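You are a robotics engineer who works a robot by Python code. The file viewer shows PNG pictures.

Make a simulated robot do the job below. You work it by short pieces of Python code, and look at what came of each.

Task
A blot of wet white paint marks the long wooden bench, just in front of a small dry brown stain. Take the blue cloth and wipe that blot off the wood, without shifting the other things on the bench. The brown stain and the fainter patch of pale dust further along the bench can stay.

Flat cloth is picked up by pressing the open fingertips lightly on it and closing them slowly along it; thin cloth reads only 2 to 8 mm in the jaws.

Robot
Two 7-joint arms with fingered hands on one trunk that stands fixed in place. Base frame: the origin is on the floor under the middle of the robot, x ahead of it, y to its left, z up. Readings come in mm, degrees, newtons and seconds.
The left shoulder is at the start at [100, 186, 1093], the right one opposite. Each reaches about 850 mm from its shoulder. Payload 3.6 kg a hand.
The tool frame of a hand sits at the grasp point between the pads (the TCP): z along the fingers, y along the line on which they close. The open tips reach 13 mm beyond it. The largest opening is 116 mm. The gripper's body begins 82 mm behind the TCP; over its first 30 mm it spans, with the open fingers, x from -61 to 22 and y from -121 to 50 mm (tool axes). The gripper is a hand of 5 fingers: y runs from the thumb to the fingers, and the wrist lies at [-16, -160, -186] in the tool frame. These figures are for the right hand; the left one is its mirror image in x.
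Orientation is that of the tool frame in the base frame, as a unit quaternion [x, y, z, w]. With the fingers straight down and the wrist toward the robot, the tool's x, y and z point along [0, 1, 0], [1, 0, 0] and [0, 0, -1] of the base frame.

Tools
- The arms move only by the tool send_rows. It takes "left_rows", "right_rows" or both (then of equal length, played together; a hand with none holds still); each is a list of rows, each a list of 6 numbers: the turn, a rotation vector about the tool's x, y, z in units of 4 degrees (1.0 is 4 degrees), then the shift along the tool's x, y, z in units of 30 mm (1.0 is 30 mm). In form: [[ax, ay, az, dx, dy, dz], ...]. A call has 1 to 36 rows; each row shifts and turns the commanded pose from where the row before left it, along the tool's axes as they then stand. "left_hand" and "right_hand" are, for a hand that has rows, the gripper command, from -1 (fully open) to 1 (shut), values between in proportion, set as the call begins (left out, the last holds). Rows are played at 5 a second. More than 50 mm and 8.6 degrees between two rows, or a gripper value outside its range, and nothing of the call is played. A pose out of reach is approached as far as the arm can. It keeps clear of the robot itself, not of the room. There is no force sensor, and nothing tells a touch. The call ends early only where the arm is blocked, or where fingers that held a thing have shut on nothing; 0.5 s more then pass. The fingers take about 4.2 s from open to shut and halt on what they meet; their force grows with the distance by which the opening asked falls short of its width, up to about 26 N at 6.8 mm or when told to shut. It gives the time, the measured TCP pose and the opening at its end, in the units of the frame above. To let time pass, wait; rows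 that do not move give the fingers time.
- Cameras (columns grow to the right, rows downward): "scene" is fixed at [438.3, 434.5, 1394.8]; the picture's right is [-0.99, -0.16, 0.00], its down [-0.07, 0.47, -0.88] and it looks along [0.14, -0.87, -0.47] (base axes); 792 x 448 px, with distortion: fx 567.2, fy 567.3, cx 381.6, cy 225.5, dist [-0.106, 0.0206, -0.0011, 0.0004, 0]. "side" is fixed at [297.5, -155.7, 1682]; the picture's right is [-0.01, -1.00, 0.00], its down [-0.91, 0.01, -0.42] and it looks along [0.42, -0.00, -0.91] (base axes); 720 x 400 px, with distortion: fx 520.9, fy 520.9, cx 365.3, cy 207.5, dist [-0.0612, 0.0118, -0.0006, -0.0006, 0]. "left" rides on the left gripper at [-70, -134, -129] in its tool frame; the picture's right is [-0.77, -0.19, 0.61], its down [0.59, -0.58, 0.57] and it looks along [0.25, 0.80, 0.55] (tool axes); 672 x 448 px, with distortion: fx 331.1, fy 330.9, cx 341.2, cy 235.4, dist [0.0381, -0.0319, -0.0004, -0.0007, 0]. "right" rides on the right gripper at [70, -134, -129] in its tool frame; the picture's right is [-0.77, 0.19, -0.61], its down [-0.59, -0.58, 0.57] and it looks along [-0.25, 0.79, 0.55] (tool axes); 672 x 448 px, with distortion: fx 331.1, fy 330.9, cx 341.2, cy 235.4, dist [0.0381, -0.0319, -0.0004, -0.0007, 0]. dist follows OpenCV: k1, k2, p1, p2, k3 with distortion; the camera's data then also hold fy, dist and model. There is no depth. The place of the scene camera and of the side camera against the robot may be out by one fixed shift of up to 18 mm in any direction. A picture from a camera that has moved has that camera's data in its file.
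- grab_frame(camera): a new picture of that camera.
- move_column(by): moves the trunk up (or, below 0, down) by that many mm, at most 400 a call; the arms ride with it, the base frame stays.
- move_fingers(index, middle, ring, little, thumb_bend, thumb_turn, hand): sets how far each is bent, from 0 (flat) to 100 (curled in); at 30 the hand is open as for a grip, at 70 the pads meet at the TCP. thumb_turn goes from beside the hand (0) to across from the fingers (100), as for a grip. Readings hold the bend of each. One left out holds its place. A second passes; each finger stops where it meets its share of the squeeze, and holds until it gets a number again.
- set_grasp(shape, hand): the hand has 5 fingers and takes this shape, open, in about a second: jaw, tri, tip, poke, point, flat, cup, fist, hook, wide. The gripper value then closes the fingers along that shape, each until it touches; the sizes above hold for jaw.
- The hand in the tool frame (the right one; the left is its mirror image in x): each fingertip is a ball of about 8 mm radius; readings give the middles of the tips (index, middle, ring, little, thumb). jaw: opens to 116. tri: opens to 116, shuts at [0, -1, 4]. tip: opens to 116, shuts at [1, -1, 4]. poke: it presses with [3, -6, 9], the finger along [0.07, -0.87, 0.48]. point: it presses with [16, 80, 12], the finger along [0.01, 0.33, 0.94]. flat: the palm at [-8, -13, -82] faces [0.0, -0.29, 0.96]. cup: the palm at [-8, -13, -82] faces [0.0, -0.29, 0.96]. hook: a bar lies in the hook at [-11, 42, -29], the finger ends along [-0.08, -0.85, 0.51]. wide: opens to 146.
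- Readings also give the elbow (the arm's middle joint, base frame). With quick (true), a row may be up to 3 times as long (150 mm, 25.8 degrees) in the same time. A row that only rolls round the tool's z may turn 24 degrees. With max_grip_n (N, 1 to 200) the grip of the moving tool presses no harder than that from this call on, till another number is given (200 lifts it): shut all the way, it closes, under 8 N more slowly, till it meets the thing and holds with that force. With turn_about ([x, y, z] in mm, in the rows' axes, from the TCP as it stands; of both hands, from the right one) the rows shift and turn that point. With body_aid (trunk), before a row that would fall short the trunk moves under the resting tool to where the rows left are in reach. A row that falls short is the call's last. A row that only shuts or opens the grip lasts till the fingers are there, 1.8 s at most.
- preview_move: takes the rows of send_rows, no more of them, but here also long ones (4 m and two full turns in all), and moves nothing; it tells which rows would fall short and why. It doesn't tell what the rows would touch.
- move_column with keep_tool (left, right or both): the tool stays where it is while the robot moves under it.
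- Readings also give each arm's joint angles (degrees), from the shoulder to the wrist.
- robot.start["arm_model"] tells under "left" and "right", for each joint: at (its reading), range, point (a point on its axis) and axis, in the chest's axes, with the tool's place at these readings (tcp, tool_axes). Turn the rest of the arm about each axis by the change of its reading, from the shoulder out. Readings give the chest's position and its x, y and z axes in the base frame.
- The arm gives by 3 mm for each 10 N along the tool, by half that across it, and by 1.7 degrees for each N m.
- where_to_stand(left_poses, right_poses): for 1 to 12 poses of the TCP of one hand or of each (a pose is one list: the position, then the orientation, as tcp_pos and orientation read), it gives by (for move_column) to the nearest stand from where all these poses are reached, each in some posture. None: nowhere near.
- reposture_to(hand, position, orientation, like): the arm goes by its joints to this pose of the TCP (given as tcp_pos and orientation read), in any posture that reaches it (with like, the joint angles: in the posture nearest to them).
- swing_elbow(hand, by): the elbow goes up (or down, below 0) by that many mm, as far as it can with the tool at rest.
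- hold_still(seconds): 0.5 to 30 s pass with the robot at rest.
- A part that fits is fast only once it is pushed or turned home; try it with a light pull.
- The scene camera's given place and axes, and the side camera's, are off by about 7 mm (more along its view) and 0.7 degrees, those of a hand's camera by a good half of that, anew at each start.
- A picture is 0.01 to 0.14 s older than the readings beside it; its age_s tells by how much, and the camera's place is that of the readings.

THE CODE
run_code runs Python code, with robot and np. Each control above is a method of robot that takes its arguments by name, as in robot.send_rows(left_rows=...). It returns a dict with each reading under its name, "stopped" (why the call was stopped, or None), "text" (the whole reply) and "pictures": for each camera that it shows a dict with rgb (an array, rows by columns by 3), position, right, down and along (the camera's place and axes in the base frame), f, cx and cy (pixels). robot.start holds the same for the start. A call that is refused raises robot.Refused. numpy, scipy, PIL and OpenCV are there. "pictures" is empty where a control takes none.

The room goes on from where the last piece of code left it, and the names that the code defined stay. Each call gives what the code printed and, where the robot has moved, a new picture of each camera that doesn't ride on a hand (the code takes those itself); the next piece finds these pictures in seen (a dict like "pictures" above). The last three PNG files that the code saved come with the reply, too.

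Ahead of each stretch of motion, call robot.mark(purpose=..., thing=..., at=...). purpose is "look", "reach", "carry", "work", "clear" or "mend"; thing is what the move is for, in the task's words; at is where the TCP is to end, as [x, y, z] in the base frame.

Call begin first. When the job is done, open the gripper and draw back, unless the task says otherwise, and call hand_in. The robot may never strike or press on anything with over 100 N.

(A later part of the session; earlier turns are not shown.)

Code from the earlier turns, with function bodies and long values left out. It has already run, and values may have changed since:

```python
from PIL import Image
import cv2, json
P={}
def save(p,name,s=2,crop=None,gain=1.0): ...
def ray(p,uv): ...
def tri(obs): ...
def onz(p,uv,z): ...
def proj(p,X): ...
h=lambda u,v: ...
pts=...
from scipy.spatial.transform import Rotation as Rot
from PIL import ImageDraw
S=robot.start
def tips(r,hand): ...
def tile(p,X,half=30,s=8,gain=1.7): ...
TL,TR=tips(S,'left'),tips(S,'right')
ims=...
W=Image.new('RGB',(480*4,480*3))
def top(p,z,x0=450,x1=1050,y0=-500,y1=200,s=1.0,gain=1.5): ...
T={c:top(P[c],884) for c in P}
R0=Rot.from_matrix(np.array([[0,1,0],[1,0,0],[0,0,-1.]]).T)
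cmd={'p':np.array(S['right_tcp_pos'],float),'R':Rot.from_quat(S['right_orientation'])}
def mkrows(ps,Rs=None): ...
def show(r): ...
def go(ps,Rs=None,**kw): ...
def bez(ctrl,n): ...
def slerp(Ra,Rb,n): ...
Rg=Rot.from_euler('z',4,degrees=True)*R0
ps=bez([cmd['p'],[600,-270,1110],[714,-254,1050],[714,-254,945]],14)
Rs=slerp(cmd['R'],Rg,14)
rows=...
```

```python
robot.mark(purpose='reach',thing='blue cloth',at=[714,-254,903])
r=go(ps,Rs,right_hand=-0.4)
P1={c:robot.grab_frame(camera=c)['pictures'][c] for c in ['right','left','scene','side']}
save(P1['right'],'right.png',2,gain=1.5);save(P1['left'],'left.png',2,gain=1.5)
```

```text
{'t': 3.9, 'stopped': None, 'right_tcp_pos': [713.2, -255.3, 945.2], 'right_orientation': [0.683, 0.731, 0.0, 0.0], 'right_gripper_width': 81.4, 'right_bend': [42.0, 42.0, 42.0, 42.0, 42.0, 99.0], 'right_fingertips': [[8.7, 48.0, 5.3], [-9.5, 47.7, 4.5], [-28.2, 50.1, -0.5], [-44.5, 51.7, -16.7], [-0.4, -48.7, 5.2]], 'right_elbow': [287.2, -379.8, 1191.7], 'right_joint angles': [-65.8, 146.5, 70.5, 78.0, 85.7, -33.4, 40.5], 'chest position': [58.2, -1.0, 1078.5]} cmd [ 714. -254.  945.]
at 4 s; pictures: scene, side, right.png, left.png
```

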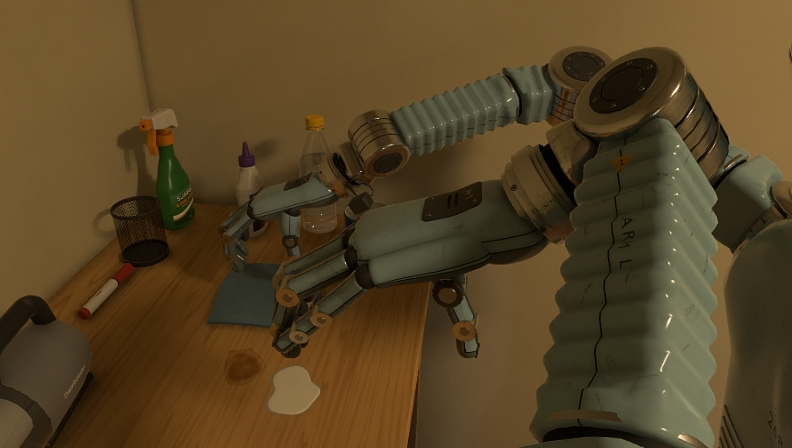

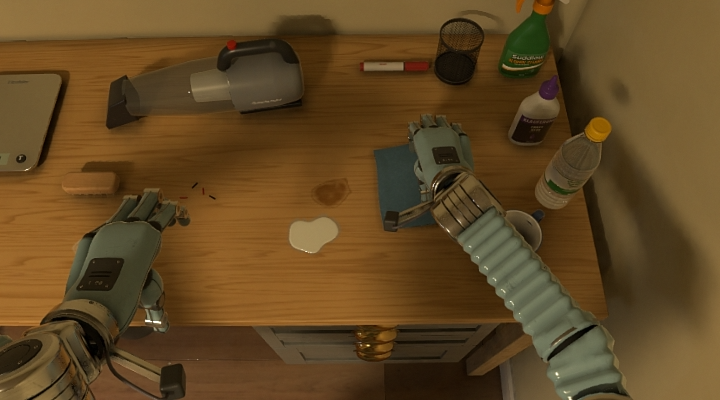

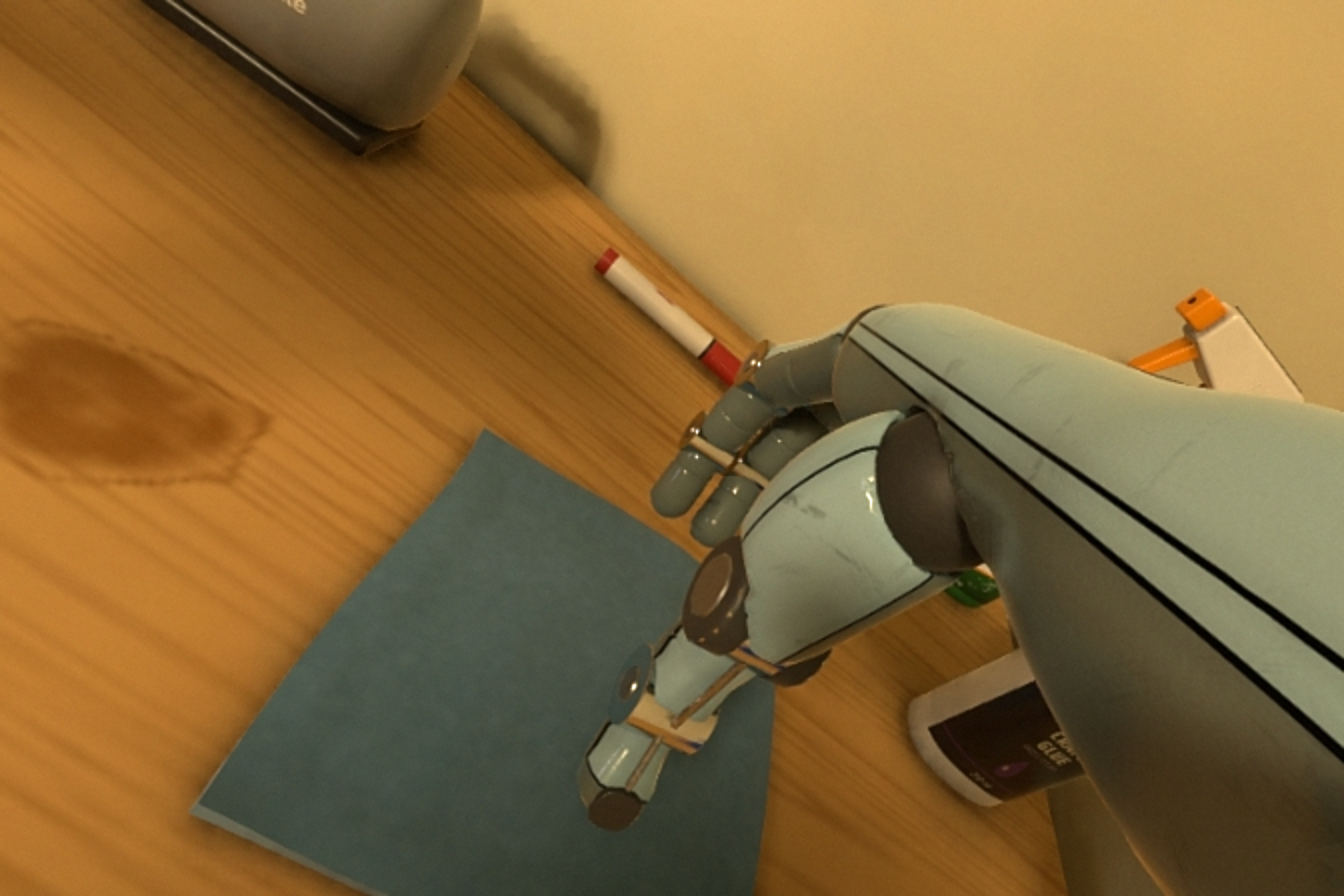

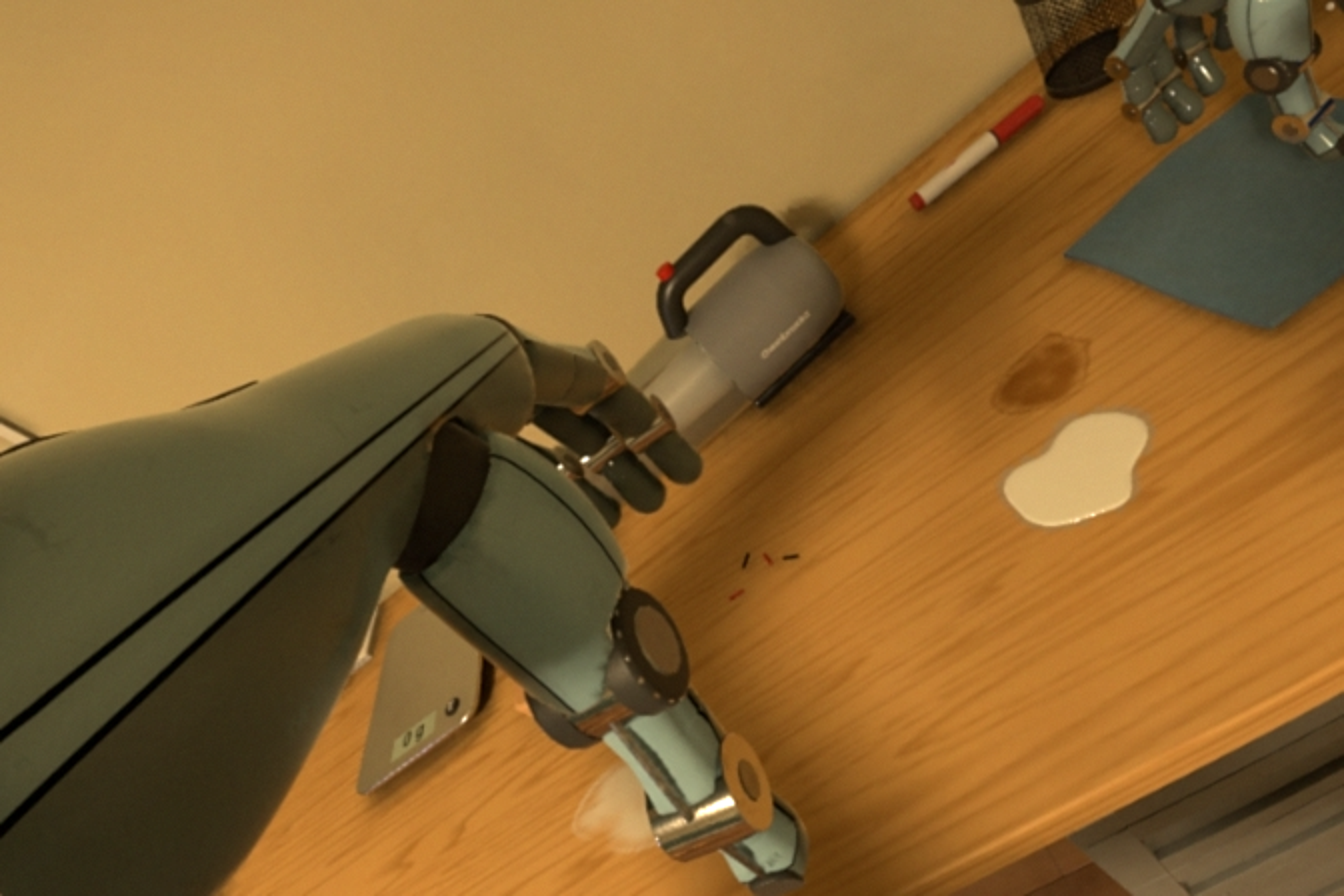

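```python
from scipy.optimize import least_squares
V=[('side',P['side']),('scene',P['scene']),('left',P['left']),('right',P['right']),('right',P1['right'])]
TT=[cv2.cvtColor(top(p,884),cv2.COLOR_RGB2GRAY).astype(np.float32) for _,p in V]
feat={'stain':((700,-99),40,'t'),'stainR':((712,-122),20,'t'),'blotR':((632,-95),28,'t'),'blotL':((620,-50),28,'t'),'A':((782,-175),20,'c'),'B':((631,-190),14,'c'),'D':((803,-328),20,'c'),'C':((646,-341),12,'c'),'crumb':((703,120),28,'f')}
obs=[]
for k,((x,y),w,ty) in feat.items():
    r_,c_=1050-x,200-y;tp=TT[0][r_-w:r_+w+1,c_-w:c_+w+1]
    for j,(c,p) in enumerate(V):
        m=22;sr=TT[j][r_-w-m:r_+w+m+1,c_-w-m:c_+w+m+1]
        res=cv2.matchTemplate(sr,tp,cv2.TM_CCOEFF_NORMED);_,v,_,l=cv2.minMaxLoc(res)
        if v>0.85 and 0<l[0]<2*m and 0<l[1]<2*m:
            sp=lambda a,b,c:(a-c)/(2*(a-2*b+c))
            dx=l[1]-m+sp(*res[l[1]-1:l[1]+2,l[0]]);dy=l[0]-m+sp(*res[l[1],l[0]-1:l[0]+2])
            obs.append((k,j,proj(p,np.array([x-dx,y-dy,884.]))[0]));print(k,j,round(v,2),round(x-dx,1),round(y-dy,1))
cams=['side','scene','left','right'];ks=list(feat)
def adj(p,e,sh=np.zeros(3)):
    R=np.array([p['right'],p['down'],p['along']]);q=dict(p)
    q['position']=p['position']+e[:3]@R+sh;R2=Rot.from_rotvec(np.radians(e[3:])).as_matrix()@R
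    q['right'],q['down'],q['along']=R2;return q
def fun(x):
    E=x[:24].reshape(4,6);sh=x[24:27];zt,zc=x[27:29];X=x[29:].reshape(-1,3);o=[]
    for k,j,uv in obs:
        c,p=V[j];i=cams.index(c);o+=list((proj(adj(p,E[i],sh*(i<2)),X[ks.index(k)])[0]-uv)/0.7)
    for i in range(4):
        s=1 if i<2 else .55;o+=list(E[i]/(s*np.array([3.5,3.5,6,.4,.4,.4])))
    o+=list(sh/8)
    for k,Xk in zip(ks,X):
        ty=feat[k][2];o.append((Xk[2]-zt)/.7 if ty=='t' else (Xk[2]-zc)/1.5 if ty=='c' else (Xk[2]-zt-2)/1)
    return np.array(o)
x0=np.r_[np.zeros(27),884,887,np.array([[*feat[k][0],884] for k in ks]).ravel()]
sol=least_squares(fun,x0,loss='soft_l1');cov=np.linalg.inv(sol.jac.T@sol.jac)
np.set_printoptions(suppress=True)
print(sol.cost,sol.x[:24].reshape(4,6).round(2),sol.x[24:29].round(1),np.sqrt(np.diag(cov))[27:29]);print(dict(zip(ks,sol.x[29:].reshape(-1,3).round(1))))
fix=lambda c,p:adj(p,sol.x[:24].reshape(4,6)[cams.index(c)],sol.x[24:27]*(cams.index(c)<2))
```

```text
stain 0 1.0 700.0 -99.0
stain 1 0.96 707.5 -86.8
stain 2 0.99 702.1 -102.1
stain 3 0.99 694.1 -100.5
stainR 0 1.0 712.0 -122.0
stainR 1 0.99 719.8 -111.2
stainR 2 0.98 714.5 -125.5
stainR 3 0.99 706.1 -123.6
stainR 4 0.99 711.3 -121.2
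blotR 0 1.0 632.0 -95.0
blotR 1 0.99 638.6 -84.0
blotR 2 0.99 633.2 -98.0
blotR 3 0.99 626.1 -95.5
blotL 0 1.0 620.0 -50.0
blotL 1 0.99 625.9 -36.1
blotL 2 0.98 620.5 -50.9
A 0 1.0 782.0 -175.0
A 1 0.91 790.9 -163.1
A 2 0.95 786.0 -177.9
A 3 0.95 776.6 -176.9
A 4 0.95 781.6 -174.3
B 0 1.0 631.0 -190.0
B 2 0.95 626.4 -192.1
B 3 0.97 624.0 -190.0
B 4 0.94 631.1 -186.2
D 0 1.0 803.0 -328.0
D 1 0.96 813.6 -324.5
D 2 0.97 807.8 -336.7
D 3 0.98 797.2 -333.2
C 0 1.0 646.0 -341.0
crumb 0 1.0 703.0 120.0
crumb 2 0.97 705.3 120.1
17.59075827591834 [[-1.11 -0.09 -8.96 -0.24 -0.06 -0.07]
 [ 0.29 -0.03  4.06  0.33  0.04  0.12]
 [-2.37  2.68  3.2   0.12  0.13 -0.11]
 [ 2.96  1.41  1.63 -0.33 -0.14 -0.13]] [ -4.5   0.    7.6 877.  875.5] [4.22726908 4.2976293 ]
{'stain': array([707.8, -97.3, 876.8]), 'stainR': array([ 719.8, -121. ,  877. ]), 'blotR': array([637.3, -93.1, 877.3]), 'blotL': array([625.2, -46. , 876.9]), 'A': array([ 794.3, -175.6,  875.5]), 'B': array([ 636.4, -189. ,  874.9]), 'D': array([ 815.1, -335.4,  876. ]), 'C': array([ 652.2, -346.8,  875.5]), 'crumb': array([709.8, 127.4, 878.9])}
at 4 s; pictures: none, as the robot has not moved
```

```python
robot.mark(purpose='reach',thing='blue cloth',at=[719,-254,894])
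r=go(bez([cmd['p'],[719,-254,905],[719,-254,894]],6))
P2={c:robot.grab_frame(camera=c)['pictures'][c] for c in ['right','left','scene','side']}
save(P2['right'],'right.png',2,gain=1.5);save(P2['left'],'left.png',5,crop=(472,0,672,180),gain=1.7)
```

```text
{'t': 4.6, 'stopped': None, 'right_tcp_pos': [711.9, -255.7, 933.7], 'right_orientation': [0.683, 0.731, 0.0, 0.0], 'right_gripper_width': 81.4, 'right_bend': [42.0, 42.0, 42.0, 42.0, 42.0, 99.0], 'right_fingertips': [[8.7, 48.0, 5.3], [-9.5, 47.7, 4.5], [-28.2, 50.1, -0.5], [-44.5, 51.7, -16.7], [-0.4, -48.7, 5.2]], 'right_elbow': [288.5, -380.9, 1185.0], 'right_joint angles': [-66.6, 146.7, 69.6, 78.4, 84.2, -31.9, 42.2], 'chest position': [58.3, -1.1, 1078.5]} cmd [ 719. -254.  894.]
at 5 s; pictures: scene, side, right.png, left.png
```

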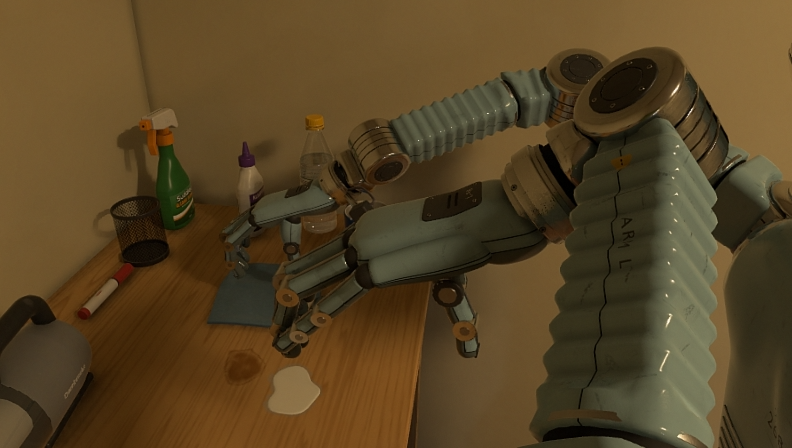

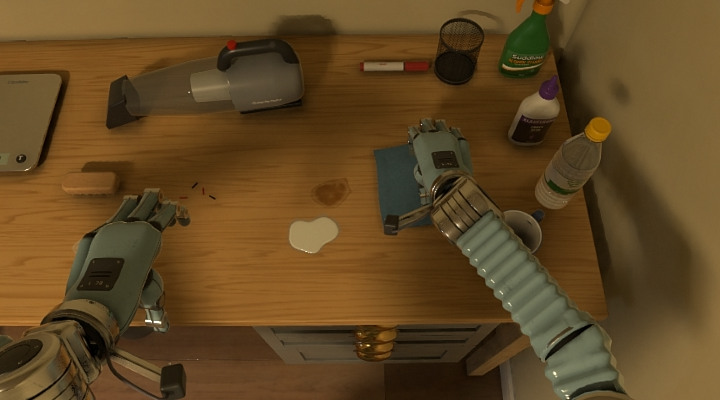

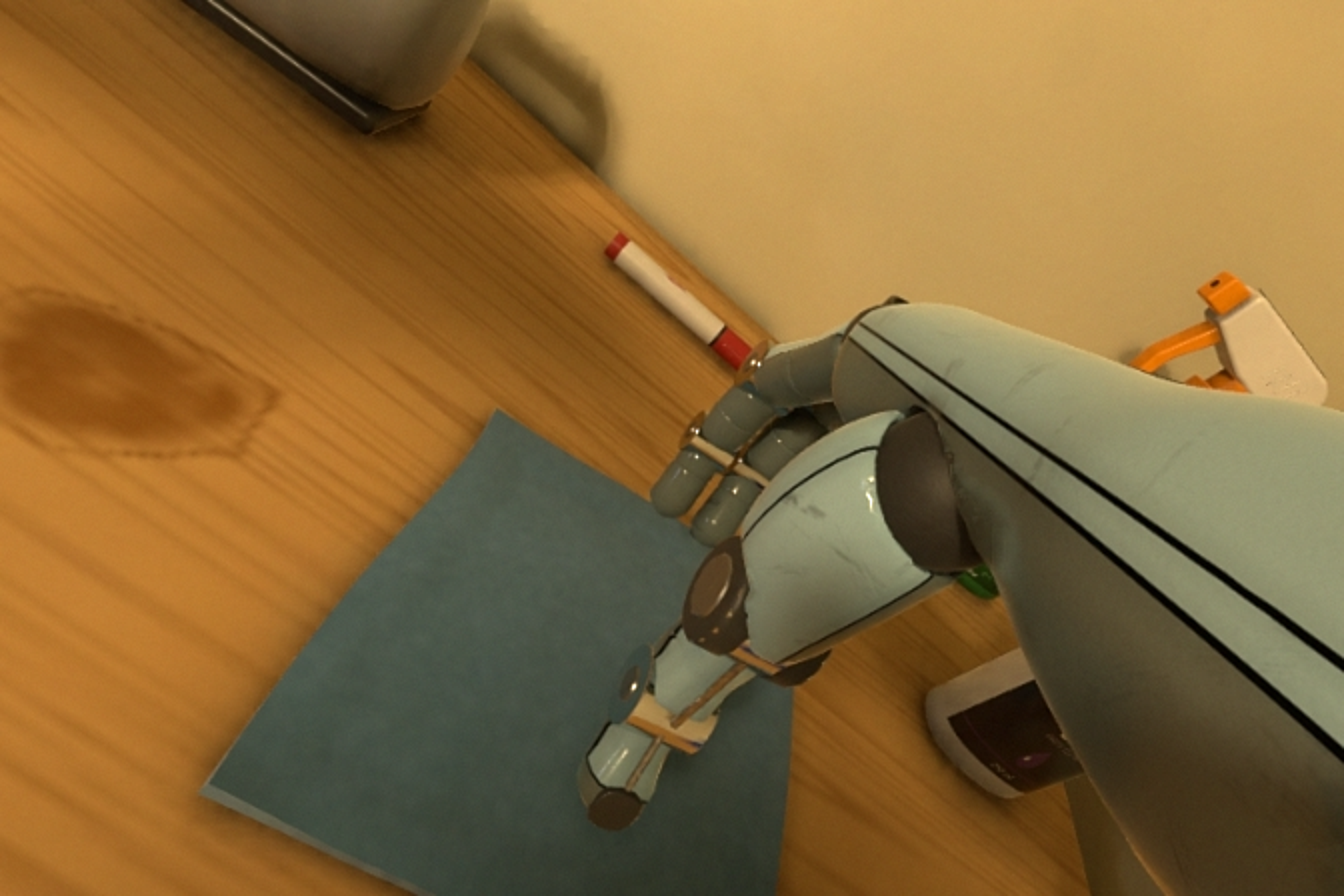

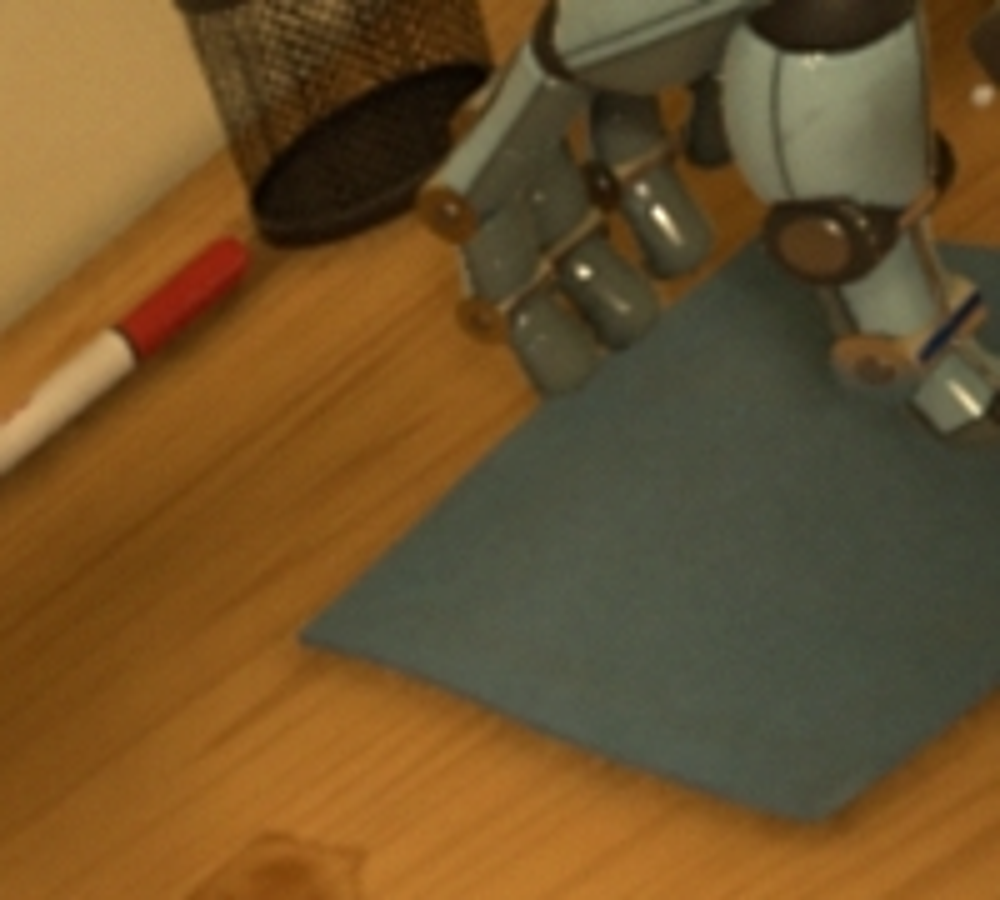

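```python
print(r['text'])
cmd['p']=np.array(r['right_tcp_pos'],float)
for tgt in ([719,-254,888],[714,-254,888],[710,-254,888]):
    rows,_,_=mkrows(bez([cmd['p'],tgt],6));print(tgt,robot.preview_move(right_rows=rows)['text'])
q=list(Rg.as_quat())
print(robot.where_to_stand(right_poses=[[719,-254,888]+q,[719,-254,980]+q,[625,0,890]+q,[680,-70,890]+q,[570,-70,890]+q])['text'])
```

```text
t: 4.6
left_tcp_pos: [492.9, 79.5, 1108.2]
left_orientation: [0.707, 0.707, 0.0, 0.0]
left_gripper_width: 115.9
left_shape: jaw
left_bend: [30.0, 30.0, 30.0, 30.0, 30.0, 98.0]
left_fingertips: [[-9.1, 65.6, 5.3], [9.3, 65.7, 5.0], [28.0, 65.7, 0.0], [44.5, 65.8, -20.2], [-0.1, -66.7, 3.9]]
left_joint angles: [98.1, 57.0, -34.2, 127.0, 70.3, -115.3, 77.7]
left_elbow: [359.7, 348.0, 1155.0]
right_tcp_pos: [711.9, -255.7, 933.7]
right_orientation: [0.683, 0.731, 0.0, 0.0]
right_gripper_width: 81.4
right_shape: jaw
right_bend: [42.0, 42.0, 42.0, 42.0, 42.0, 99.0]
right_fingertips: [[8.7, 48.0, 5.3], [-9.5, 47.7, 4.5], [-28.2, 50.1, -0.5], [-44.5, 51.7, -16.7], [-0.4, -48.7, 5.2]]
right_joint angles: [-66.6, 146.7, 69.6, 78.4, 84.2, -31.9, 42.2]
right_elbow: [288.5, -380.9, 1185.0]
right hand out of reach, approached as far as the arm can: row 2 (row 2: joint 1, 2 at its end (1 is at the shoulder); short by 7.0 mm and 0.0 degrees)
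right joints allow a turn about the tool's z of: [0.0, 0.0]
trunk travel left (down, up): [-272.0, 491.0]
chest position: [58.3, -1.1, 1078.5]
chest axes: [[0.9817, 0.0, -0.1903], [0.0, 1.0, 0.0002], [0.1903, -0.0001, 0.9817]]
[719, -254, 888] right hand would fall short: row 2, 3, 4, 5 (row 2: joint 1, 2 at its end (1 is at the shoulder); short by 9.0 mm and 0.0 degrees; another posture of the arm reaches the last pose; with body_aid the robot looks for a place from which the rows are in reach)
right fingertips at the last pose, as now bent (base frame): [[767.0, -241.0, 883.0], [768.0, -260.0, 884.0], [771.0, -278.0, 888.0], [774.0, -294.0, 905.0], [671.0, -257.0, 883.0]]
[714, -254, 888] right hand would fall short: row 2, 3, 4, 5 (row 2: joint 1, 2 at its end (1 is at the shoulder); short by 8.0 mm and 0.0 degrees; another posture of the arm reaches the last pose; with body_aid the robot looks for a place from which the rows are in reach)
right fingertips at the last pose, as now bent (base frame): [[762.0, -241.0, 883.0], [763.0, -260.0, 884.0], [767.0, -278.0, 888.0], [769.0, -294.0, 905.0], [666.0, -257.0, 883.0]]
[710, -254, 888] right hand would fall short: row 3, 4, 6 (row 3: joint 1, 2 at its end (1 is at the shoulder); short by 12.0 mm and 0.0 degrees; another posture of the arm reaches the last pose; with body_aid the robot looks for a place from which the rows are in reach)
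right fingertips at the last pose, as now bent (base frame): [[758.0, -241.0, 883.0], [760.0, -260.0, 884.0], [763.0, -278.0, 888.0], [765.0, -294.0, 905.0], [662.0, -257.0, 883.0]]
by: -100.0
at 5 s; pictures: scene, side
```

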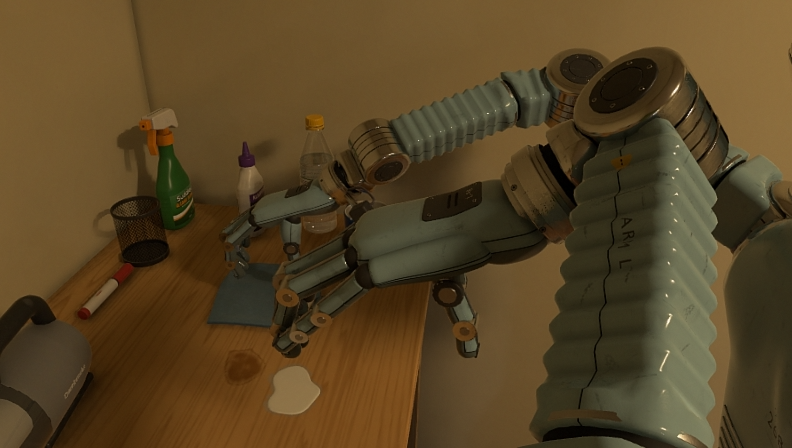

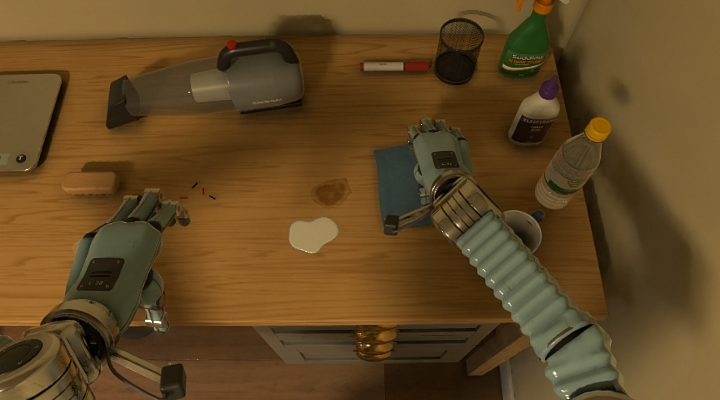

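```python
M=S['arm_model']['right'];rng=np.array(M['range'])
def fk(qd,rd,M=M):
    C=np.array(rd['chest axes']).T;c=np.array(rd['chest position'])
    R=np.eye(3);t=np.zeros(3);pts=[]
    for i in range(7):
        p=np.array(M['point'][i]);pts.append(C@(R@p+t)+c)
        Ri=Rot.from_rotvec(np.array(M['axis'][i])*np.radians(qd[i]-M['at'][i])).as_matrix()
        t=R@(p-Ri@p)+t;R=R@Ri
    return C@(R@np.array(M['tcp'])+t)+c, C@R@np.array(M['tool_axes']).T,np.array(pts)
print(fk(r['right_joint angles'],r))
def ik(p,R,q0,rd,lim=True,w=0.002):
    def f(q):
        a,b,_=fk(q,rd);return np.r_[a-p,5*np.degrees((R.inv()*Rot.from_matrix(b)).as_rotvec()),w*(q-q0)]
    s=least_squares(f,np.clip(q0,rng[:,0]+.1,rng[:,1]-.1),bounds=(rng[:,0],rng[:,1]) if lim else (-np.inf,np.inf),max_nfev=60)
    return s.x,np.linalg.norm(s.fun[:6])
rs=np.random.RandomState(0);out=[]
for i in range(50):
    qq,e=ik(np.array([719,-254,890.]),Rg,rs.uniform(rng[:,0],rng[:,1]),r)
    if e<1:out.append(np.r_[qq,fk(qq,r)[2][3]])
out=np.array(out);print(out[np.argsort(out[:,0])].round(0))
```

```text
(array([ 712.43701595, -255.83045997,  933.79988589]), array([[-0.06908082,  0.99761907, -0.00081255],
       [ 0.99761115,  0.06912137, -0.00154307],
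       [-0.00143484, -0.00091028, -1.00001104]]), array([[  77.56035   , -125.40001   , 1074.84343   ],
       [  61.58573365, -189.89954398, 1089.74787178],
       [ 123.66539077, -251.84541026, 1122.50085071],
       [ 290.11181272, -380.14776525, 1188.41511051],
       [ 384.4531498 , -364.03957739, 1174.89650237],
       [ 554.02573063, -282.75490534, 1120.29362619],
       [ 594.7704649 , -279.95320644, 1083.53579459]]))
[[  54.   38.   -3.   87. -147.   79. -168.  322. -341.  924.]
 [  54.   32.    4.   87.   27.  -83.    6.  327. -314.  909.]
 [  54.   41.   -7.   87.   35.  -77.   15.  320. -353.  933.]
 [  54.   43.   -9.   87. -143.   76. -164.  318. -359.  938.]
 [  54.   45.  -11.   88.   38.  -75.   18.  317. -365.  943.]
 [  55.   46.  -13.   87. -140.   74. -161.  316. -370.  949.]
 [  55.   47.  -13.   88.   40.  -74.   20.  316. -371.  950.]
 [  56.   21.   17.   88.   16.  -87.   -5.  337. -262.  893.]
 [  57.   52.  -21.   88.   44.  -70.   25.  313. -390.  973.]
 [  57.   53.  -22.   88.   45.  -69.   25.  312. -392.  976.]
 [  58.   54.  -23.   88.   46.  -68.   26.  312. -394.  980.]
 [  59.   56.  -27.   88.   48.  -66.   28.  311. -401.  991.]
 [  61.   59.  -32.   88. -130.   64. -149.  310. -407. 1005.]
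 [  61.   60.  -33.   88.   50.  -63.   31.  310. -409. 1008.]
 [  66.    1.   43.   88.   -7.  -89.  -29.  358. -157.  911.]
 [  67.   65.  -44.   88.   55.  -57.   36.  308. -418. 1040.]
 [  67.   65.  -45.   88.   55.  -57.   37.  308. -419. 1043.]
 [  68.   66.  -47.   88. -124.   56. -142.  308. -420. 1048.]
 [  69.   67.  -48.   88.   56.  -55.   38.  308. -420. 1050.]
 [  72.   68.  -53.   88. -123.   53. -140.  308. -422. 1062.]
 [  73.   -5.   56.   89.  164.   87.  140.  366. -118.  937.]
 [  73.   -5.   56.   89.  164.   87.  140.  366. -118.  937.]
 [  73.   -5.   56.   89.  164.   87.  140.  366. -118.  937.]
 [  76.   -7.   61.   89.  161.   86.  137.  369. -108.  947.]
 [  87.   73.  -78.   89.   62.  -43.   48.  310. -420. 1117.]
 [  92.  -11.   85.   89.  -32.  -79.  -58.  379.  -66. 1011.]
 [  92.   73.  -86.   89. -116.   40. -130.  311. -416. 1133.]
 [  95.   73.  -89.   89. -116.   38. -129.  311. -414. 1139.]
 [  96.  -12.   91.   89.  -35.  -77.  -61.  380.  -60. 1028.]
 [ 102.   73. -101.   89.   65.  -34.   55.  314. -406. 1161.]
 [ 113.   -7.  118.   89.  133.   64.  103.  385.  -54. 1113.]
 [ 120.   -3.  129.   88.  128.   58.   97.  385.  -63. 1150.]
 [ 125.   64. -138.   88. -115.   16. -106.  327. -356. 1230.]
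 [ 127.    4.  142.   88.  123.   49.   90.  382.  -85. 1193.]
 [ 128.   60. -146.   88. -119.   12.  -97.  332. -339. 1244.]
 [ 129.    8.  147.   88.  121.   46.   86.  381.  -97. 1209.]
 [ 129.    8.  147.   88.  121.   46.   86.  381.  -97. 1209.]
 [ 129.    8.  147.   88.  121.   46.   86.  381.  -97. 1209.]
 [ 129.    8.  147.   88.  121.   46.   86.  381.  -97. 1209.]]
at 5 s; pictures: none, as the robot has not moved
```

```python
qc=np.array(r['right_joint angles'])
def best(p,R,rd):
    q0=qc.copy()
    def f(q):
        a,b,_=fk(q,rd);m=np.minimum(q-rng[:,0],rng[:,1]-q)
        return np.r_[a-p,5*np.degrees((R.inv()*Rot.from_matrix(b)).as_rotvec()),0.3*np.exp(np.clip(-m/12,-20,1.5))]
    s=least_squares(f,q0,max_nfev=80);q=s.x
    return round(float(np.minimum(q-rng[:,0],rng[:,1]-q).min())),q.round(0),round(float(np.linalg.norm(s.fun[:6])),1),fk(q,rd)[2][3].round(0)
for dz in (0,-60):
  rd=dict(r);rd['chest position']=list(np.array(r['chest position'])+[0,0,dz])
  for p in ([719,-254,890],[630,-130,890],[630,-10,890]):
    for yaw in (4,20,40):
        print(dz,p,yaw,best(np.array(p,float),Rot.from_euler('z',yaw,degrees=True)*R0,rd))
```

```text
0 [719, -254, 890] 4 (-5, array([-65., 152.,  58.,  77.,  83., -22.,  49.]), 0.0, array([ 305., -361., 1187.]))
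0 [719, -254, 890] 20 (-5, array([-67., 152.,  55.,  68., 143., -18., -20.]), 0.0, array([ 307., -362., 1180.]))
0 [719, -254, 890] 40 (-22, array([-88., 155.,  92.,  46., 143., -45., -53.]), 0.0, array([ 320., -364., 1113.]))
0 [630, -130, 890] 4 (-4, array([-62., 151.,  67., 105.,  52., -44.,  88.]), 0.0, array([ 302., -357., 1200.]))
0 [630, -130, 890] 20 (-1, array([-60., 148.,  61., 102.,  60., -26.,  68.]), 0.0, array([ 290., -370., 1205.]))
0 [630, -130, 890] 40 (-1, array([-61., 148.,  58.,  92., 132., -14., -18.]), 0.0, array([ 290., -373., 1201.]))
0 [630, -10, 890] 4 (-34, array([-40., 181.,  43.,  99.,  62., -33., 113.]), 0.0, array([ 318., -191., 1268.]))
0 [630, -10, 890] 20 (-15, array([-69., 162.,  80.,  98.,  55., -42.,  74.]), 0.0, array([ 339., -311., 1172.]))
0 [630, -10, 890] 40 (-13, array([-69., 160.,  75.,  91.,  84., -23.,  32.]), 0.0, array([ 332., -324., 1175.]))
-60 [719, -254, 890] 4 (-2, array([-61., 149.,  63.,  76.,  92., -30.,  38.]), 0.0, array([ 293., -368., 1144.]))
-60 [719, -254, 890] 20 (-2, array([-62., 149.,  60.,  67., 134., -27., -13.]), 0.0, array([ 295., -368., 1139.]))
-60 [719, -254, 890] 40 (-8, array([-72., 155.,  68.,  45., 162., -48., -57.]), 0.0, array([ 319., -352., 1104.]))
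-60 [630, -130, 890] 4 (-1, array([-58., 148.,  71., 105.,  63., -48.,  77.]), 0.0, array([ 287., -365., 1159.]))
-60 [630, -130, 890] 20 (2, array([-55., 145.,  66., 101.,  77., -31.,  52.]), 0.0, array([ 274., -378., 1162.]))
-60 [630, -130, 890] 40 (2, array([-56., 145.,  62.,  91., 128., -23., -13.]), 0.0, array([ 275., -380., 1157.]))
-60 [630, -10, 890] 4 (-25, array([-41., 172.,  55.,  98.,  73., -41.,  94.]), 0.0, array([ 310., -234., 1213.]))
-60 [630, -10, 890] 20 (-13, array([-64., 160.,  83.,  97.,  66., -46.,  65.]), 0.0, array([ 328., -316., 1136.]))
-60 [630, -10, 890] 40 (-10, array([-64., 157.,  79.,  91.,  95., -29.,  23.]), 0.0, array([ 321., -329., 1137.]))
at 5 s; pictures: none, as the robot has not moved
```

```python
def sim(qa,qb,n=10,pr=True):
    o=[]
    for t in np.linspace(0,1,n+1):
        q=qa+(qb-qa)*t;p,R,J=fk(q,r);T=np.array(r['right_fingertips'])@R.T+p
        o.append((p,R,J,T))
        if pr:print(round(t,1),'tcp',p.round(0),'rot',round(np.degrees((Rg.inv()*Rot.from_matrix(R)).magnitude())),'tipz',T[:,2].min().round(0),'elb',J[3].round(0),'wr',J[5].round(0))
    return o
for z in (940,):
  for seed in ([67,65,-45,88,55,-57,37],[87,73,-78,89,62,-43,48],[102,73,-101,89,65,-34,55]):
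    qb,e=ik(np.array([719,-254,z]),Rg,np.array(seed,float),r);print(qb.round(0),e);sim(qc,qb)
```

```text
[ 72.  67. -44.  88.  59. -62.  34.] 3.0235863279095362e-05
0.0 tcp [ 712. -256.  934.] rot 0 tipz 928.0 elb [ 290. -380. 1188.] wr [ 554. -283. 1120.]
0.1 tcp [ 705. -362. 1012.] rot 12 tipz 1002.0 elb [ 249. -403. 1222.] wr [ 529. -343. 1183.]
0.2 tcp [ 675. -458. 1070.] rot 22 tipz 1056.0 elb [ 204. -428. 1235.] wr [ 492. -403. 1225.]
0.3 tcp [ 633. -538. 1095.] rot 29 tipz 1079.0 elb [ 163. -452. 1227.] wr [ 452. -458. 1242.]
0.4 tcp [ 597. -592. 1084.] rot 33 tipz 1069.0 elb [ 135. -474. 1202.] wr [ 422. -502. 1232.]
0.5 tcp [ 579. -614. 1047.] rot 35 tipz 1033.0 elb [ 125. -490. 1165.] wr [ 409. -528. 1203.]
0.6 tcp [ 587. -599.  998.] rot 33 tipz 987.0 elb [ 134. -498. 1123.] wr [ 419. -531. 1165.]
0.7 tcp [ 616. -549.  953.] rot 29 tipz 946.0 elb [ 163. -497. 1086.] wr [ 449. -506. 1130.]
0.8 tcp [ 656. -468.  926.] rot 22 tipz 921.0 elb [ 208. -483. 1061.] wr [ 492. -454. 1109.]
0.9 tcp [ 694. -365.  923.] rot 12 tipz 917.0 elb [ 260. -456. 1053.] wr [ 533. -377. 1108.]
1.0 tcp [ 719. -254.  940.] rot 0 tipz 935.0 elb [ 313. -418. 1064.] wr [ 560. -281. 1126.]
[ 92.  74. -76.  89.  68. -47.  43.] 2.3736801421370945e-05
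0.0 tcp [ 712. -256.  934.] rot 0 tipz 928.0 elb [ 290. -380. 1188.] wr [ 554. -283. 1120.]
0.1 tcp [ 706. -360. 1012.] rot 12 tipz 1002.0 elb [ 249. -400. 1227.] wr [ 529. -342. 1182.]
0.2 tcp [ 677. -458. 1070.] rot 22 tipz 1056.0 elb [ 204. -422. 1243.] wr [ 492. -404. 1224.]
0.3 tcp [ 636. -537. 1093.] rot 29 tipz 1077.0 elb [ 164. -446. 1238.] wr [ 453. -461. 1238.]
0.4 tcp [ 602. -589. 1079.] rot 33 tipz 1063.0 elb [ 136. -467. 1215.] wr [ 423. -505. 1225.]
0.5 tcp [ 590. -605. 1038.] rot 35 tipz 1024.0 elb [ 128. -484. 1181.] wr [ 414. -529. 1193.]
0.6 tcp [ 603. -582.  988.] rot 33 tipz 977.0 elb [ 140. -493. 1146.] wr [ 428. -527. 1153.]
0.7 tcp [ 634. -523.  946.] rot 29 tipz 939.0 elb [ 172. -492. 1117.] wr [ 461. -497. 1120.]
0.8 tcp [ 671. -439.  924.] rot 21 tipz 918.0 elb [ 216. -479. 1104.] wr [ 502. -440. 1103.]
0.9 tcp [ 701. -344.  923.] rot 12 tipz 917.0 elb [ 264. -455. 1111.] wr [ 539. -365. 1106.]
1.0 tcp [ 719. -254.  940.] rot 0 tipz 935.0 elb [ 306. -419. 1137.] wr [ 560. -281. 1126.]
[107.  75. -99.  89.  74. -38.  48.] 3.935589223169559e-05
0.0 tcp [ 712. -256.  934.] rot 0 tipz 928.0 elb [ 290. -380. 1188.] wr [ 554. -283. 1120.]
0.1 tcp [ 706. -365. 1014.] rot 13 tipz 1004.0 elb [ 248. -399. 1230.] wr [ 528. -346. 1183.]
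0.2 tcp [ 674. -467. 1072.] rot 23 tipz 1058.0 elb [ 200. -422. 1247.] wr [ 488. -412. 1224.]
0.3 tcp [ 632. -549. 1091.] rot 30 tipz 1075.0 elb [ 158. -446. 1240.] wr [ 447. -473. 1235.]
0.4 tcp [ 599. -598. 1070.] rot 35 tipz 1053.0 elb [ 132. -468. 1215.] wr [ 418. -518. 1215.]
0.5 tcp [ 592. -606. 1021.] rot 36 tipz 1008.0 elb [ 128. -485. 1180.] wr [ 412. -539. 1175.]
0.6 tcp [ 611. -571.  967.] rot 34 tipz 958.0 elb [ 146. -492. 1147.] wr [ 432. -529. 1131.]
0.7 tcp [ 646. -501.  928.] rot 29 tipz 921.0 elb [ 182. -489. 1124.] wr [ 470. -490. 1100.]
0.8 tcp [ 681. -411.  911.] rot 22 tipz 904.0 elb [ 228. -472. 1121.] wr [ 512. -427. 1089.]
0.9 tcp [ 706. -322.  916.] rot 12 tipz 910.0 elb [ 273. -445. 1140.] wr [ 544. -353. 1099.]
1.0 tcp [ 719. -254.  940.] rot 0 tipz 935.0 elb [ 306. -407. 1181.] wr [ 560. -281. 1126.]
at 5 s; pictures: none, as the robot has not moved
```

```python
from scipy.optimize import minimize
pe=np.array([719,-254,945.])
def path(qa,qb,n=8):return [fk(qa+(qb-qa)*t,r) for t in np.linspace(0,1,n+1)]
body=np.array([[x,y,z] for x in(-61,24) for y,z in((85,12),(0,12),(-67,12),(60,-100))])
def clear(p,R):
    B=body@R.T+p;c=[]
    for (x,y,rad,tp) in((700,-482,36,1100),(591,-385,46,985),(830,-450,36,1040)):
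        dh=np.maximum(np.hypot(B[:,0]-x,B[:,1]-y)-rad,0);dz=np.maximum(B[:,2]-tp,0);c.append(np.hypot(dh,dz).min())
    return np.array(c),B[:,2].min()
qe,_=ik(pe,Rg,np.array([72,67,-44,88,59,-62,34.]),r)
def cost(qv):
    L=path(qc,qv)+path(qv,qe)[1:];p=np.array([l[0] for l in L])
    c=np.linalg.norm(np.diff(p,axis=0),axis=1).sum()
    for l in L[1:-1]:
        cl,z=clear(l[0],l[1]);c+=0.3*(np.maximum(85-cl,0)**2).sum()+0.3*max(938-z,0)**2+0.03*np.degrees((Rg.inv()*Rot.from_matrix(l[1])).magnitude())**2
    return c+(np.maximum(10-np.minimum(qv-rng[:,0],rng[:,1]-qv),0)**2).sum()
s=minimize(cost,np.array([10,105,20,115,80,-70,40.]),method='BFGS',options=dict(maxiter=40,eps=1e-3))
qv=s.x;print(qv.round(1),s.fun)
for a,b in((qc,qv),(qv,qe)):
    o=sim(a,b);print([clear(x[0],x[1])[0].min().round(0) for x in o])
```

```text
[ 71.2 129.6 -33.8 144.6 155.5  14.8  10.5] 2165.492426494824
0.0 tcp [ 712. -256.  934.] rot 0 tipz 928.0 elb [ 290. -380. 1188.] wr [ 554. -283. 1120.]
0.1 tcp [ 699. -222.  990.] rot 7 tipz 981.0 elb [ 271. -378. 1227.] wr [ 532. -269. 1165.]
0.2 tcp [ 677. -198. 1038.] rot 13 tipz 1027.0 elb [ 245. -378. 1259.] wr [ 504. -264. 1201.]
0.3 tcp [ 651. -182. 1081.] rot 18 tipz 1066.0 elb [ 213. -381. 1284.] wr [ 473. -264. 1230.]
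0.4 tcp [ 622. -170. 1119.] rot 23 tipz 1100.0 elb [ 179. -386. 1299.] wr [ 439. -269. 1251.]
0.5 tcp [ 592. -161. 1152.] rot 28 tipz 1130.0 elb [ 144. -395. 1306.] wr [ 405. -275. 1264.]
0.6 tcp [ 561. -152. 1181.] rot 34 tipz 1155.0 elb [ 112. -405. 1304.] wr [ 372. -282. 1269.]
0.7 tcp [ 530. -142. 1206.] rot 41 tipz 1177.0 elb [  83. -417. 1295.] wr [ 340. -286. 1268.]
0.8 tcp [ 500. -131. 1228.] rot 49 tipz 1196.0 elb [  61. -429. 1280.] wr [ 312. -286. 1261.]
0.9 tcp [ 469. -118. 1246.] rot 56 tipz 1211.0 elb [  45. -442. 1260.] wr [ 286. -282. 1250.]
1.0 tcp [ 438. -103. 1258.] rot 63 tipz 1223.0 elb [  36. -454. 1240.] wr [ 263. -274. 1236.]
[np.float64(41.0), np.float64(60.0), np.float64(79.0), np.float64(106.0), np.float64(135.0), np.float64(164.0), np.float64(192.0), np.float64(221.0), np.float64(251.0), np.float64(282.0), np.float64(315.0)]
0.0 tcp [ 438. -103. 1258.] rot 63 tipz 1223.0 elb [  36. -454. 1240.] wr [ 263. -274. 1236.]
0.1 tcp [ 454. -101. 1251.] rot 62 tipz 1216.0 elb [  66. -467. 1226.] wr [ 290. -285. 1242.]
0.2 tcp [ 476. -105. 1236.] rot 59 tipz 1202.0 elb [  95. -476. 1211.] wr [ 319. -295. 1244.]
0.3 tcp [ 504. -114. 1214.] rot 55 tipz 1182.0 elb [ 126. -481. 1195.] wr [ 350. -304. 1243.]
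0.4 tcp [ 536. -127. 1187.] rot 50 tipz 1157.0 elb [ 156. -483. 1178.] wr [ 381. -311. 1237.]
0.5 tcp [ 572. -143. 1154.] rot 44 tipz 1127.0 elb [ 185. -481. 1160.] wr [ 412. -315. 1228.]
0.6 tcp [ 609. -162. 1116.] rot 37 tipz 1093.0 elb [ 214. -475. 1142.] wr [ 444. -316. 1215.]
0.7 tcp [ 645. -184. 1075.] rot 29 tipz 1056.0 elb [ 241. -466. 1123.] wr [ 475. -313. 1199.]
0.8 tcp [ 676. -207. 1032.] rot 20 tipz 1018.0 elb [ 267. -453. 1104.] wr [ 506. -307. 1179.]
0.9 tcp [ 701. -231.  988.] rot 10 tipz 978.0 elb [ 291. -437. 1085.] wr [ 534. -296. 1156.]
1.0 tcp [ 719. -254.  945.] rot 0 tipz 940.0 elb [ 313. -417. 1067.] wr [ 560. -281. 1131.]
[np.float64(315.0), np.float64(300.0), np.float64(277.0), np.float64(246.0), np.float64(210.0), np.float64(171.0), np.float64(132.0), np.float64(96.0), np.float64(68.0), np.float64(55.0), np.float64(47.0)]
at 5 s; pictures: none, as the robot has not moved
```

```python
def res(x):
    qv,qe=x[:7],x[7:]
    L=path(qc,qv)+path(qv,qe)[1:];p=np.array([l[0] for l in L]);o=list(np.diff(p,axis=0).ravel()*0.3)
    for l in L[1:-1]:
        cl,z=clear(l[0],l[1]);need=min(75,35+0.35*np.linalg.norm(l[0]-pe))
        o+=list(np.maximum(need-cl,0)*1.5)+[max(935-z,0),0.35*np.degrees((Rg.inv()*Rot.from_matrix(l[1])).magnitude())]
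    o+=list(np.maximum(12-np.minimum(qv-rng[:,0],rng[:,1]-qv),0)*3)
    a,b,J=L[-1];o+=list((a-pe)*10)+list(50*np.degrees((Rg.inv()*Rot.from_matrix(b)).as_rotvec()))+[0.2*(J[3,2]-1080)]
    o+=list(0.08*(qv-qc))+list(0.08*(qe-qv))
    return np.array(o)
s=least_squares(res,np.r_[[10,105,20,115,80,-70,40.],qe],max_nfev=40,diff_step=1e-4)
qv,qe2=s.x[:7],s.x[7:];print(qv.round(1),qe2.round(1),s.cost)
for a,b in((qc,qv),(qv,qe2)):
    o=sim(a,b);print([int(clear(x[0],x[1])[0].min()) for x in o])
```

```text
[ 32.9 124.   23.4 136.7 102.  -58.7  68.2] [ 116.2   73.4 -112.2   88.4   77.4  -32.8   49.6] 2920.048415460696
0.0 tcp [ 712. -256.  934.] rot 0 tipz 928.0 elb [ 290. -380. 1188.] wr [ 554. -283. 1120.]
0.1 tcp [ 697. -239.  982.] rot 1 tipz 976.0 elb [ 274. -382. 1218.] wr [ 534. -268. 1165.]
0.2 tcp [ 675. -225. 1024.] rot 2 tipz 1017.0 elb [ 253. -385. 1243.] wr [ 509. -256. 1204.]
0.3 tcp [ 649. -213. 1060.] rot 3 tipz 1052.0 elb [ 230. -389. 1262.] wr [ 481. -246. 1236.]
0.4 tcp [ 619. -204. 1088.] rot 4 tipz 1080.0 elb [ 205. -394. 1276.] wr [ 449. -239. 1262.]
0.5 tcp [ 588. -195. 1110.] rot 5 tipz 1101.0 elb [ 181. -401. 1284.] wr [ 416. -232. 1282.]
0.6 tcp [ 555. -187. 1125.] rot 6 tipz 1115.0 elb [ 157. -409. 1287.] wr [ 382. -227. 1295.]
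0.7 tcp [ 521. -179. 1134.] rot 7 tipz 1124.0 elb [ 135. -418. 1286.] wr [ 348. -222. 1303.]
0.8 tcp [ 488. -170. 1137.] rot 8 tipz 1127.0 elb [ 117. -427. 1280.] wr [ 316. -218. 1305.]
0.9 tcp [ 456. -161. 1135.] rot 9 tipz 1125.0 elb [ 102. -436. 1272.] wr [ 284. -213. 1303.]
1.0 tcp [ 425. -153. 1128.] rot 9 tipz 1119.0 elb [  92. -445. 1261.] wr [ 255. -209. 1297.]
[40, 45, 56, 83, 112, 137, 156, 173, 182, 190, 199]
0.0 tcp [ 425. -153. 1128.] rot 9 tipz 1119.0 elb [  92. -445. 1261.] wr [ 255. -209. 1297.]
0.1 tcp [ 459. -179. 1140.] rot 16 tipz 1130.0 elb [  98. -462. 1236.] wr [ 284. -249. 1298.]
0.2 tcp [ 494. -203. 1140.] rot 23 tipz 1130.0 elb [ 112. -474. 1211.] wr [ 316. -285. 1290.]
0.3 tcp [ 529. -221. 1128.] rot 27 tipz 1119.0 elb [ 132. -482. 1190.] wr [ 352. -312. 1272.]
0.4 tcp [ 564. -230. 1106.] rot 30 tipz 1096.0 elb [ 157. -484. 1174.] wr [ 389. -327. 1249.]
0.5 tcp [ 597. -232. 1075.] rot 31 tipz 1064.0 elb [ 185. -480. 1163.] wr [ 426. -332. 1222.]
0.6 tcp [ 627. -227. 1041.] rot 29 tipz 1029.0 elb [ 214. -472. 1158.] wr [ 462. -326. 1194.]
0.7 tcp [ 653. -222. 1006.] rot 25 tipz 994.0 elb [ 243. -458. 1161.] wr [ 493. -314. 1169.]
0.8 tcp [ 676. -222.  975.] rot 19 tipz 965.0 elb [ 268. -440. 1170.] wr [ 520. -300. 1149.]
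0.9 tcp [ 697. -231.  952.] rot 10 tipz 946.0 elb [ 290. -419. 1186.] wr [ 543. -288. 1135.]
1.0 tcp [ 719. -254.  945.] rot 0 tipz 940.0 elb [ 305. -396. 1207.] wr [ 560. -281. 1131.]
[199, 177, 155, 132, 102, 78, 71, 66, 63, 55, 46]
at 5 s; pictures: none, as the robot has not moved
```

```python
def res2(x):
    pv=fk(x[:7],r)[0];J=fk(x[7:],r)[2]
    return np.r_[res(x),0.7*max(pv[1]+200,0),0.4*max(460-pv[0],0),0.5*(J[3,2]-1120)]
s=least_squares(res2,s.x,max_nfev=40,diff_step=1e-4)
qv,qe2=s.x[:7],s.x[7:];print(qv.round(1),qe2.round(1),s.cost)
for a,b in((qc,qv),(qv,qe2)):
    o=sim(a,b);print([int(clear(x[0],x[1])[0].min()) for x in o])
for p in ([630,-130,890],[630,-10,890],[570,-70,890]):
    qq,e=ik(np.array(p,float),Rg,qe2,r);print(p,qq.round(0),round(e,1),fk(qq,r)[2][3].round(0))
```

```text
[ 34.2 115.4  29.9 137.2  93.3 -72.7  81. ] [105.8  75.  -96.4  88.6  73.7 -39.6  46.7] 3819.2377821569094
0.0 tcp [ 712. -256.  934.] rot 0 tipz 928.0 elb [ 290. -380. 1188.] wr [ 554. -283. 1120.]
0.1 tcp [ 696. -247.  988.] rot 2 tipz 982.0 elb [ 270. -385. 1218.] wr [ 533. -272. 1170.]
0.2 tcp [ 674. -241. 1035.] rot 4 tipz 1028.0 elb [ 247. -391. 1242.] wr [ 505. -264. 1213.]
0.3 tcp [ 647. -236. 1075.] rot 7 tipz 1066.0 elb [ 221. -399. 1259.] wr [ 474. -257. 1248.]
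0.4 tcp [ 616. -231. 1107.] rot 9 tipz 1097.0 elb [ 195. -407. 1269.] wr [ 439. -252. 1276.]
0.5 tcp [ 584. -225. 1131.] rot 12 tipz 1121.0 elb [ 170. -417. 1273.] wr [ 403. -247. 1297.]
0.6 tcp [ 551. -219. 1148.] rot 14 tipz 1137.0 elb [ 148. -428. 1270.] wr [ 367. -243. 1310.]
0.7 tcp [ 519. -212. 1159.] rot 16 tipz 1148.0 elb [ 130. -438. 1263.] wr [ 331. -238. 1317.]
0.8 tcp [ 488. -204. 1165.] rot 18 tipz 1152.0 elb [ 116. -449. 1253.] wr [ 297. -233. 1318.]
0.9 tcp [ 458. -194. 1165.] rot 19 tipz 1152.0 elb [ 108. -458. 1240.] wr [ 265. -227. 1314.]
1.0 tcp [ 431. -184. 1162.] rot 20 tipz 1148.0 elb [ 106. -467. 1226.] wr [ 235. -220. 1306.]
[40, 38, 50, 83, 116, 139, 159, 174, 182, 191, 200]
0.0 tcp [ 431. -184. 1162.] rot 20 tipz 1148.0 elb [ 106. -467. 1226.] wr [ 235. -220. 1306.]
0.1 tcp [ 462. -202. 1164.] rot 24 tipz 1151.0 elb [ 117. -476. 1206.] wr [ 268. -251. 1307.]
0.2 tcp [ 496. -218. 1157.] rot 27 tipz 1146.0 elb [ 132. -482. 1188.] wr [ 305. -279. 1300.]
0.3 tcp [ 530. -229. 1142.] rot 29 tipz 1132.0 elb [ 151. -485. 1172.] wr [ 343. -300. 1285.]
0.4 tcp [ 564. -235. 1119.] rot 30 tipz 1110.0 elb [ 173. -484. 1159.] wr [ 382. -314. 1265.]
0.5 tcp [ 596. -236. 1090.] rot 29 tipz 1080.0 elb [ 197. -479. 1151.] wr [ 420. -318. 1241.]
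0.6 tcp [ 627. -234. 1057.] rot 27 tipz 1047.0 elb [ 222. -471. 1147.] wr [ 456. -316. 1215.]
0.7 tcp [ 653. -231. 1023.] rot 23 tipz 1013.0 elb [ 246. -459. 1148.] wr [ 489. -308. 1189.]
0.8 tcp [ 677. -231.  990.] rot 17 tipz 983.0 elb [ 268. -445. 1153.] wr [ 517. -297. 1165.]
0.9 tcp [ 699. -238.  963.] rot 9 tipz 957.0 elb [ 288. -428. 1163.] wr [ 541. -287. 1145.]
1.0 tcp [ 719. -254.  945.] rot 0 tipz 940.0 elb [ 305. -409. 1178.] wr [ 560. -281. 1131.]
[200, 180, 159, 137, 112, 85, 69, 59, 55, 50, 46]
[630, -130, 890] [101.  70. -93. 115.  46. -57.  84.] 0.0 [ 327. -394. 1159.]
[630, -10, 890] [106.  50. -92. 108.  47. -67.  92.] 0.0 [ 386. -302. 1156.]
[570, -70, 890] [104.  64. -92. 126.  43. -70.  96.] 0.0 [ 348. -367. 1162.]
at 5 s; pictures: none, as the robot has not moved
```

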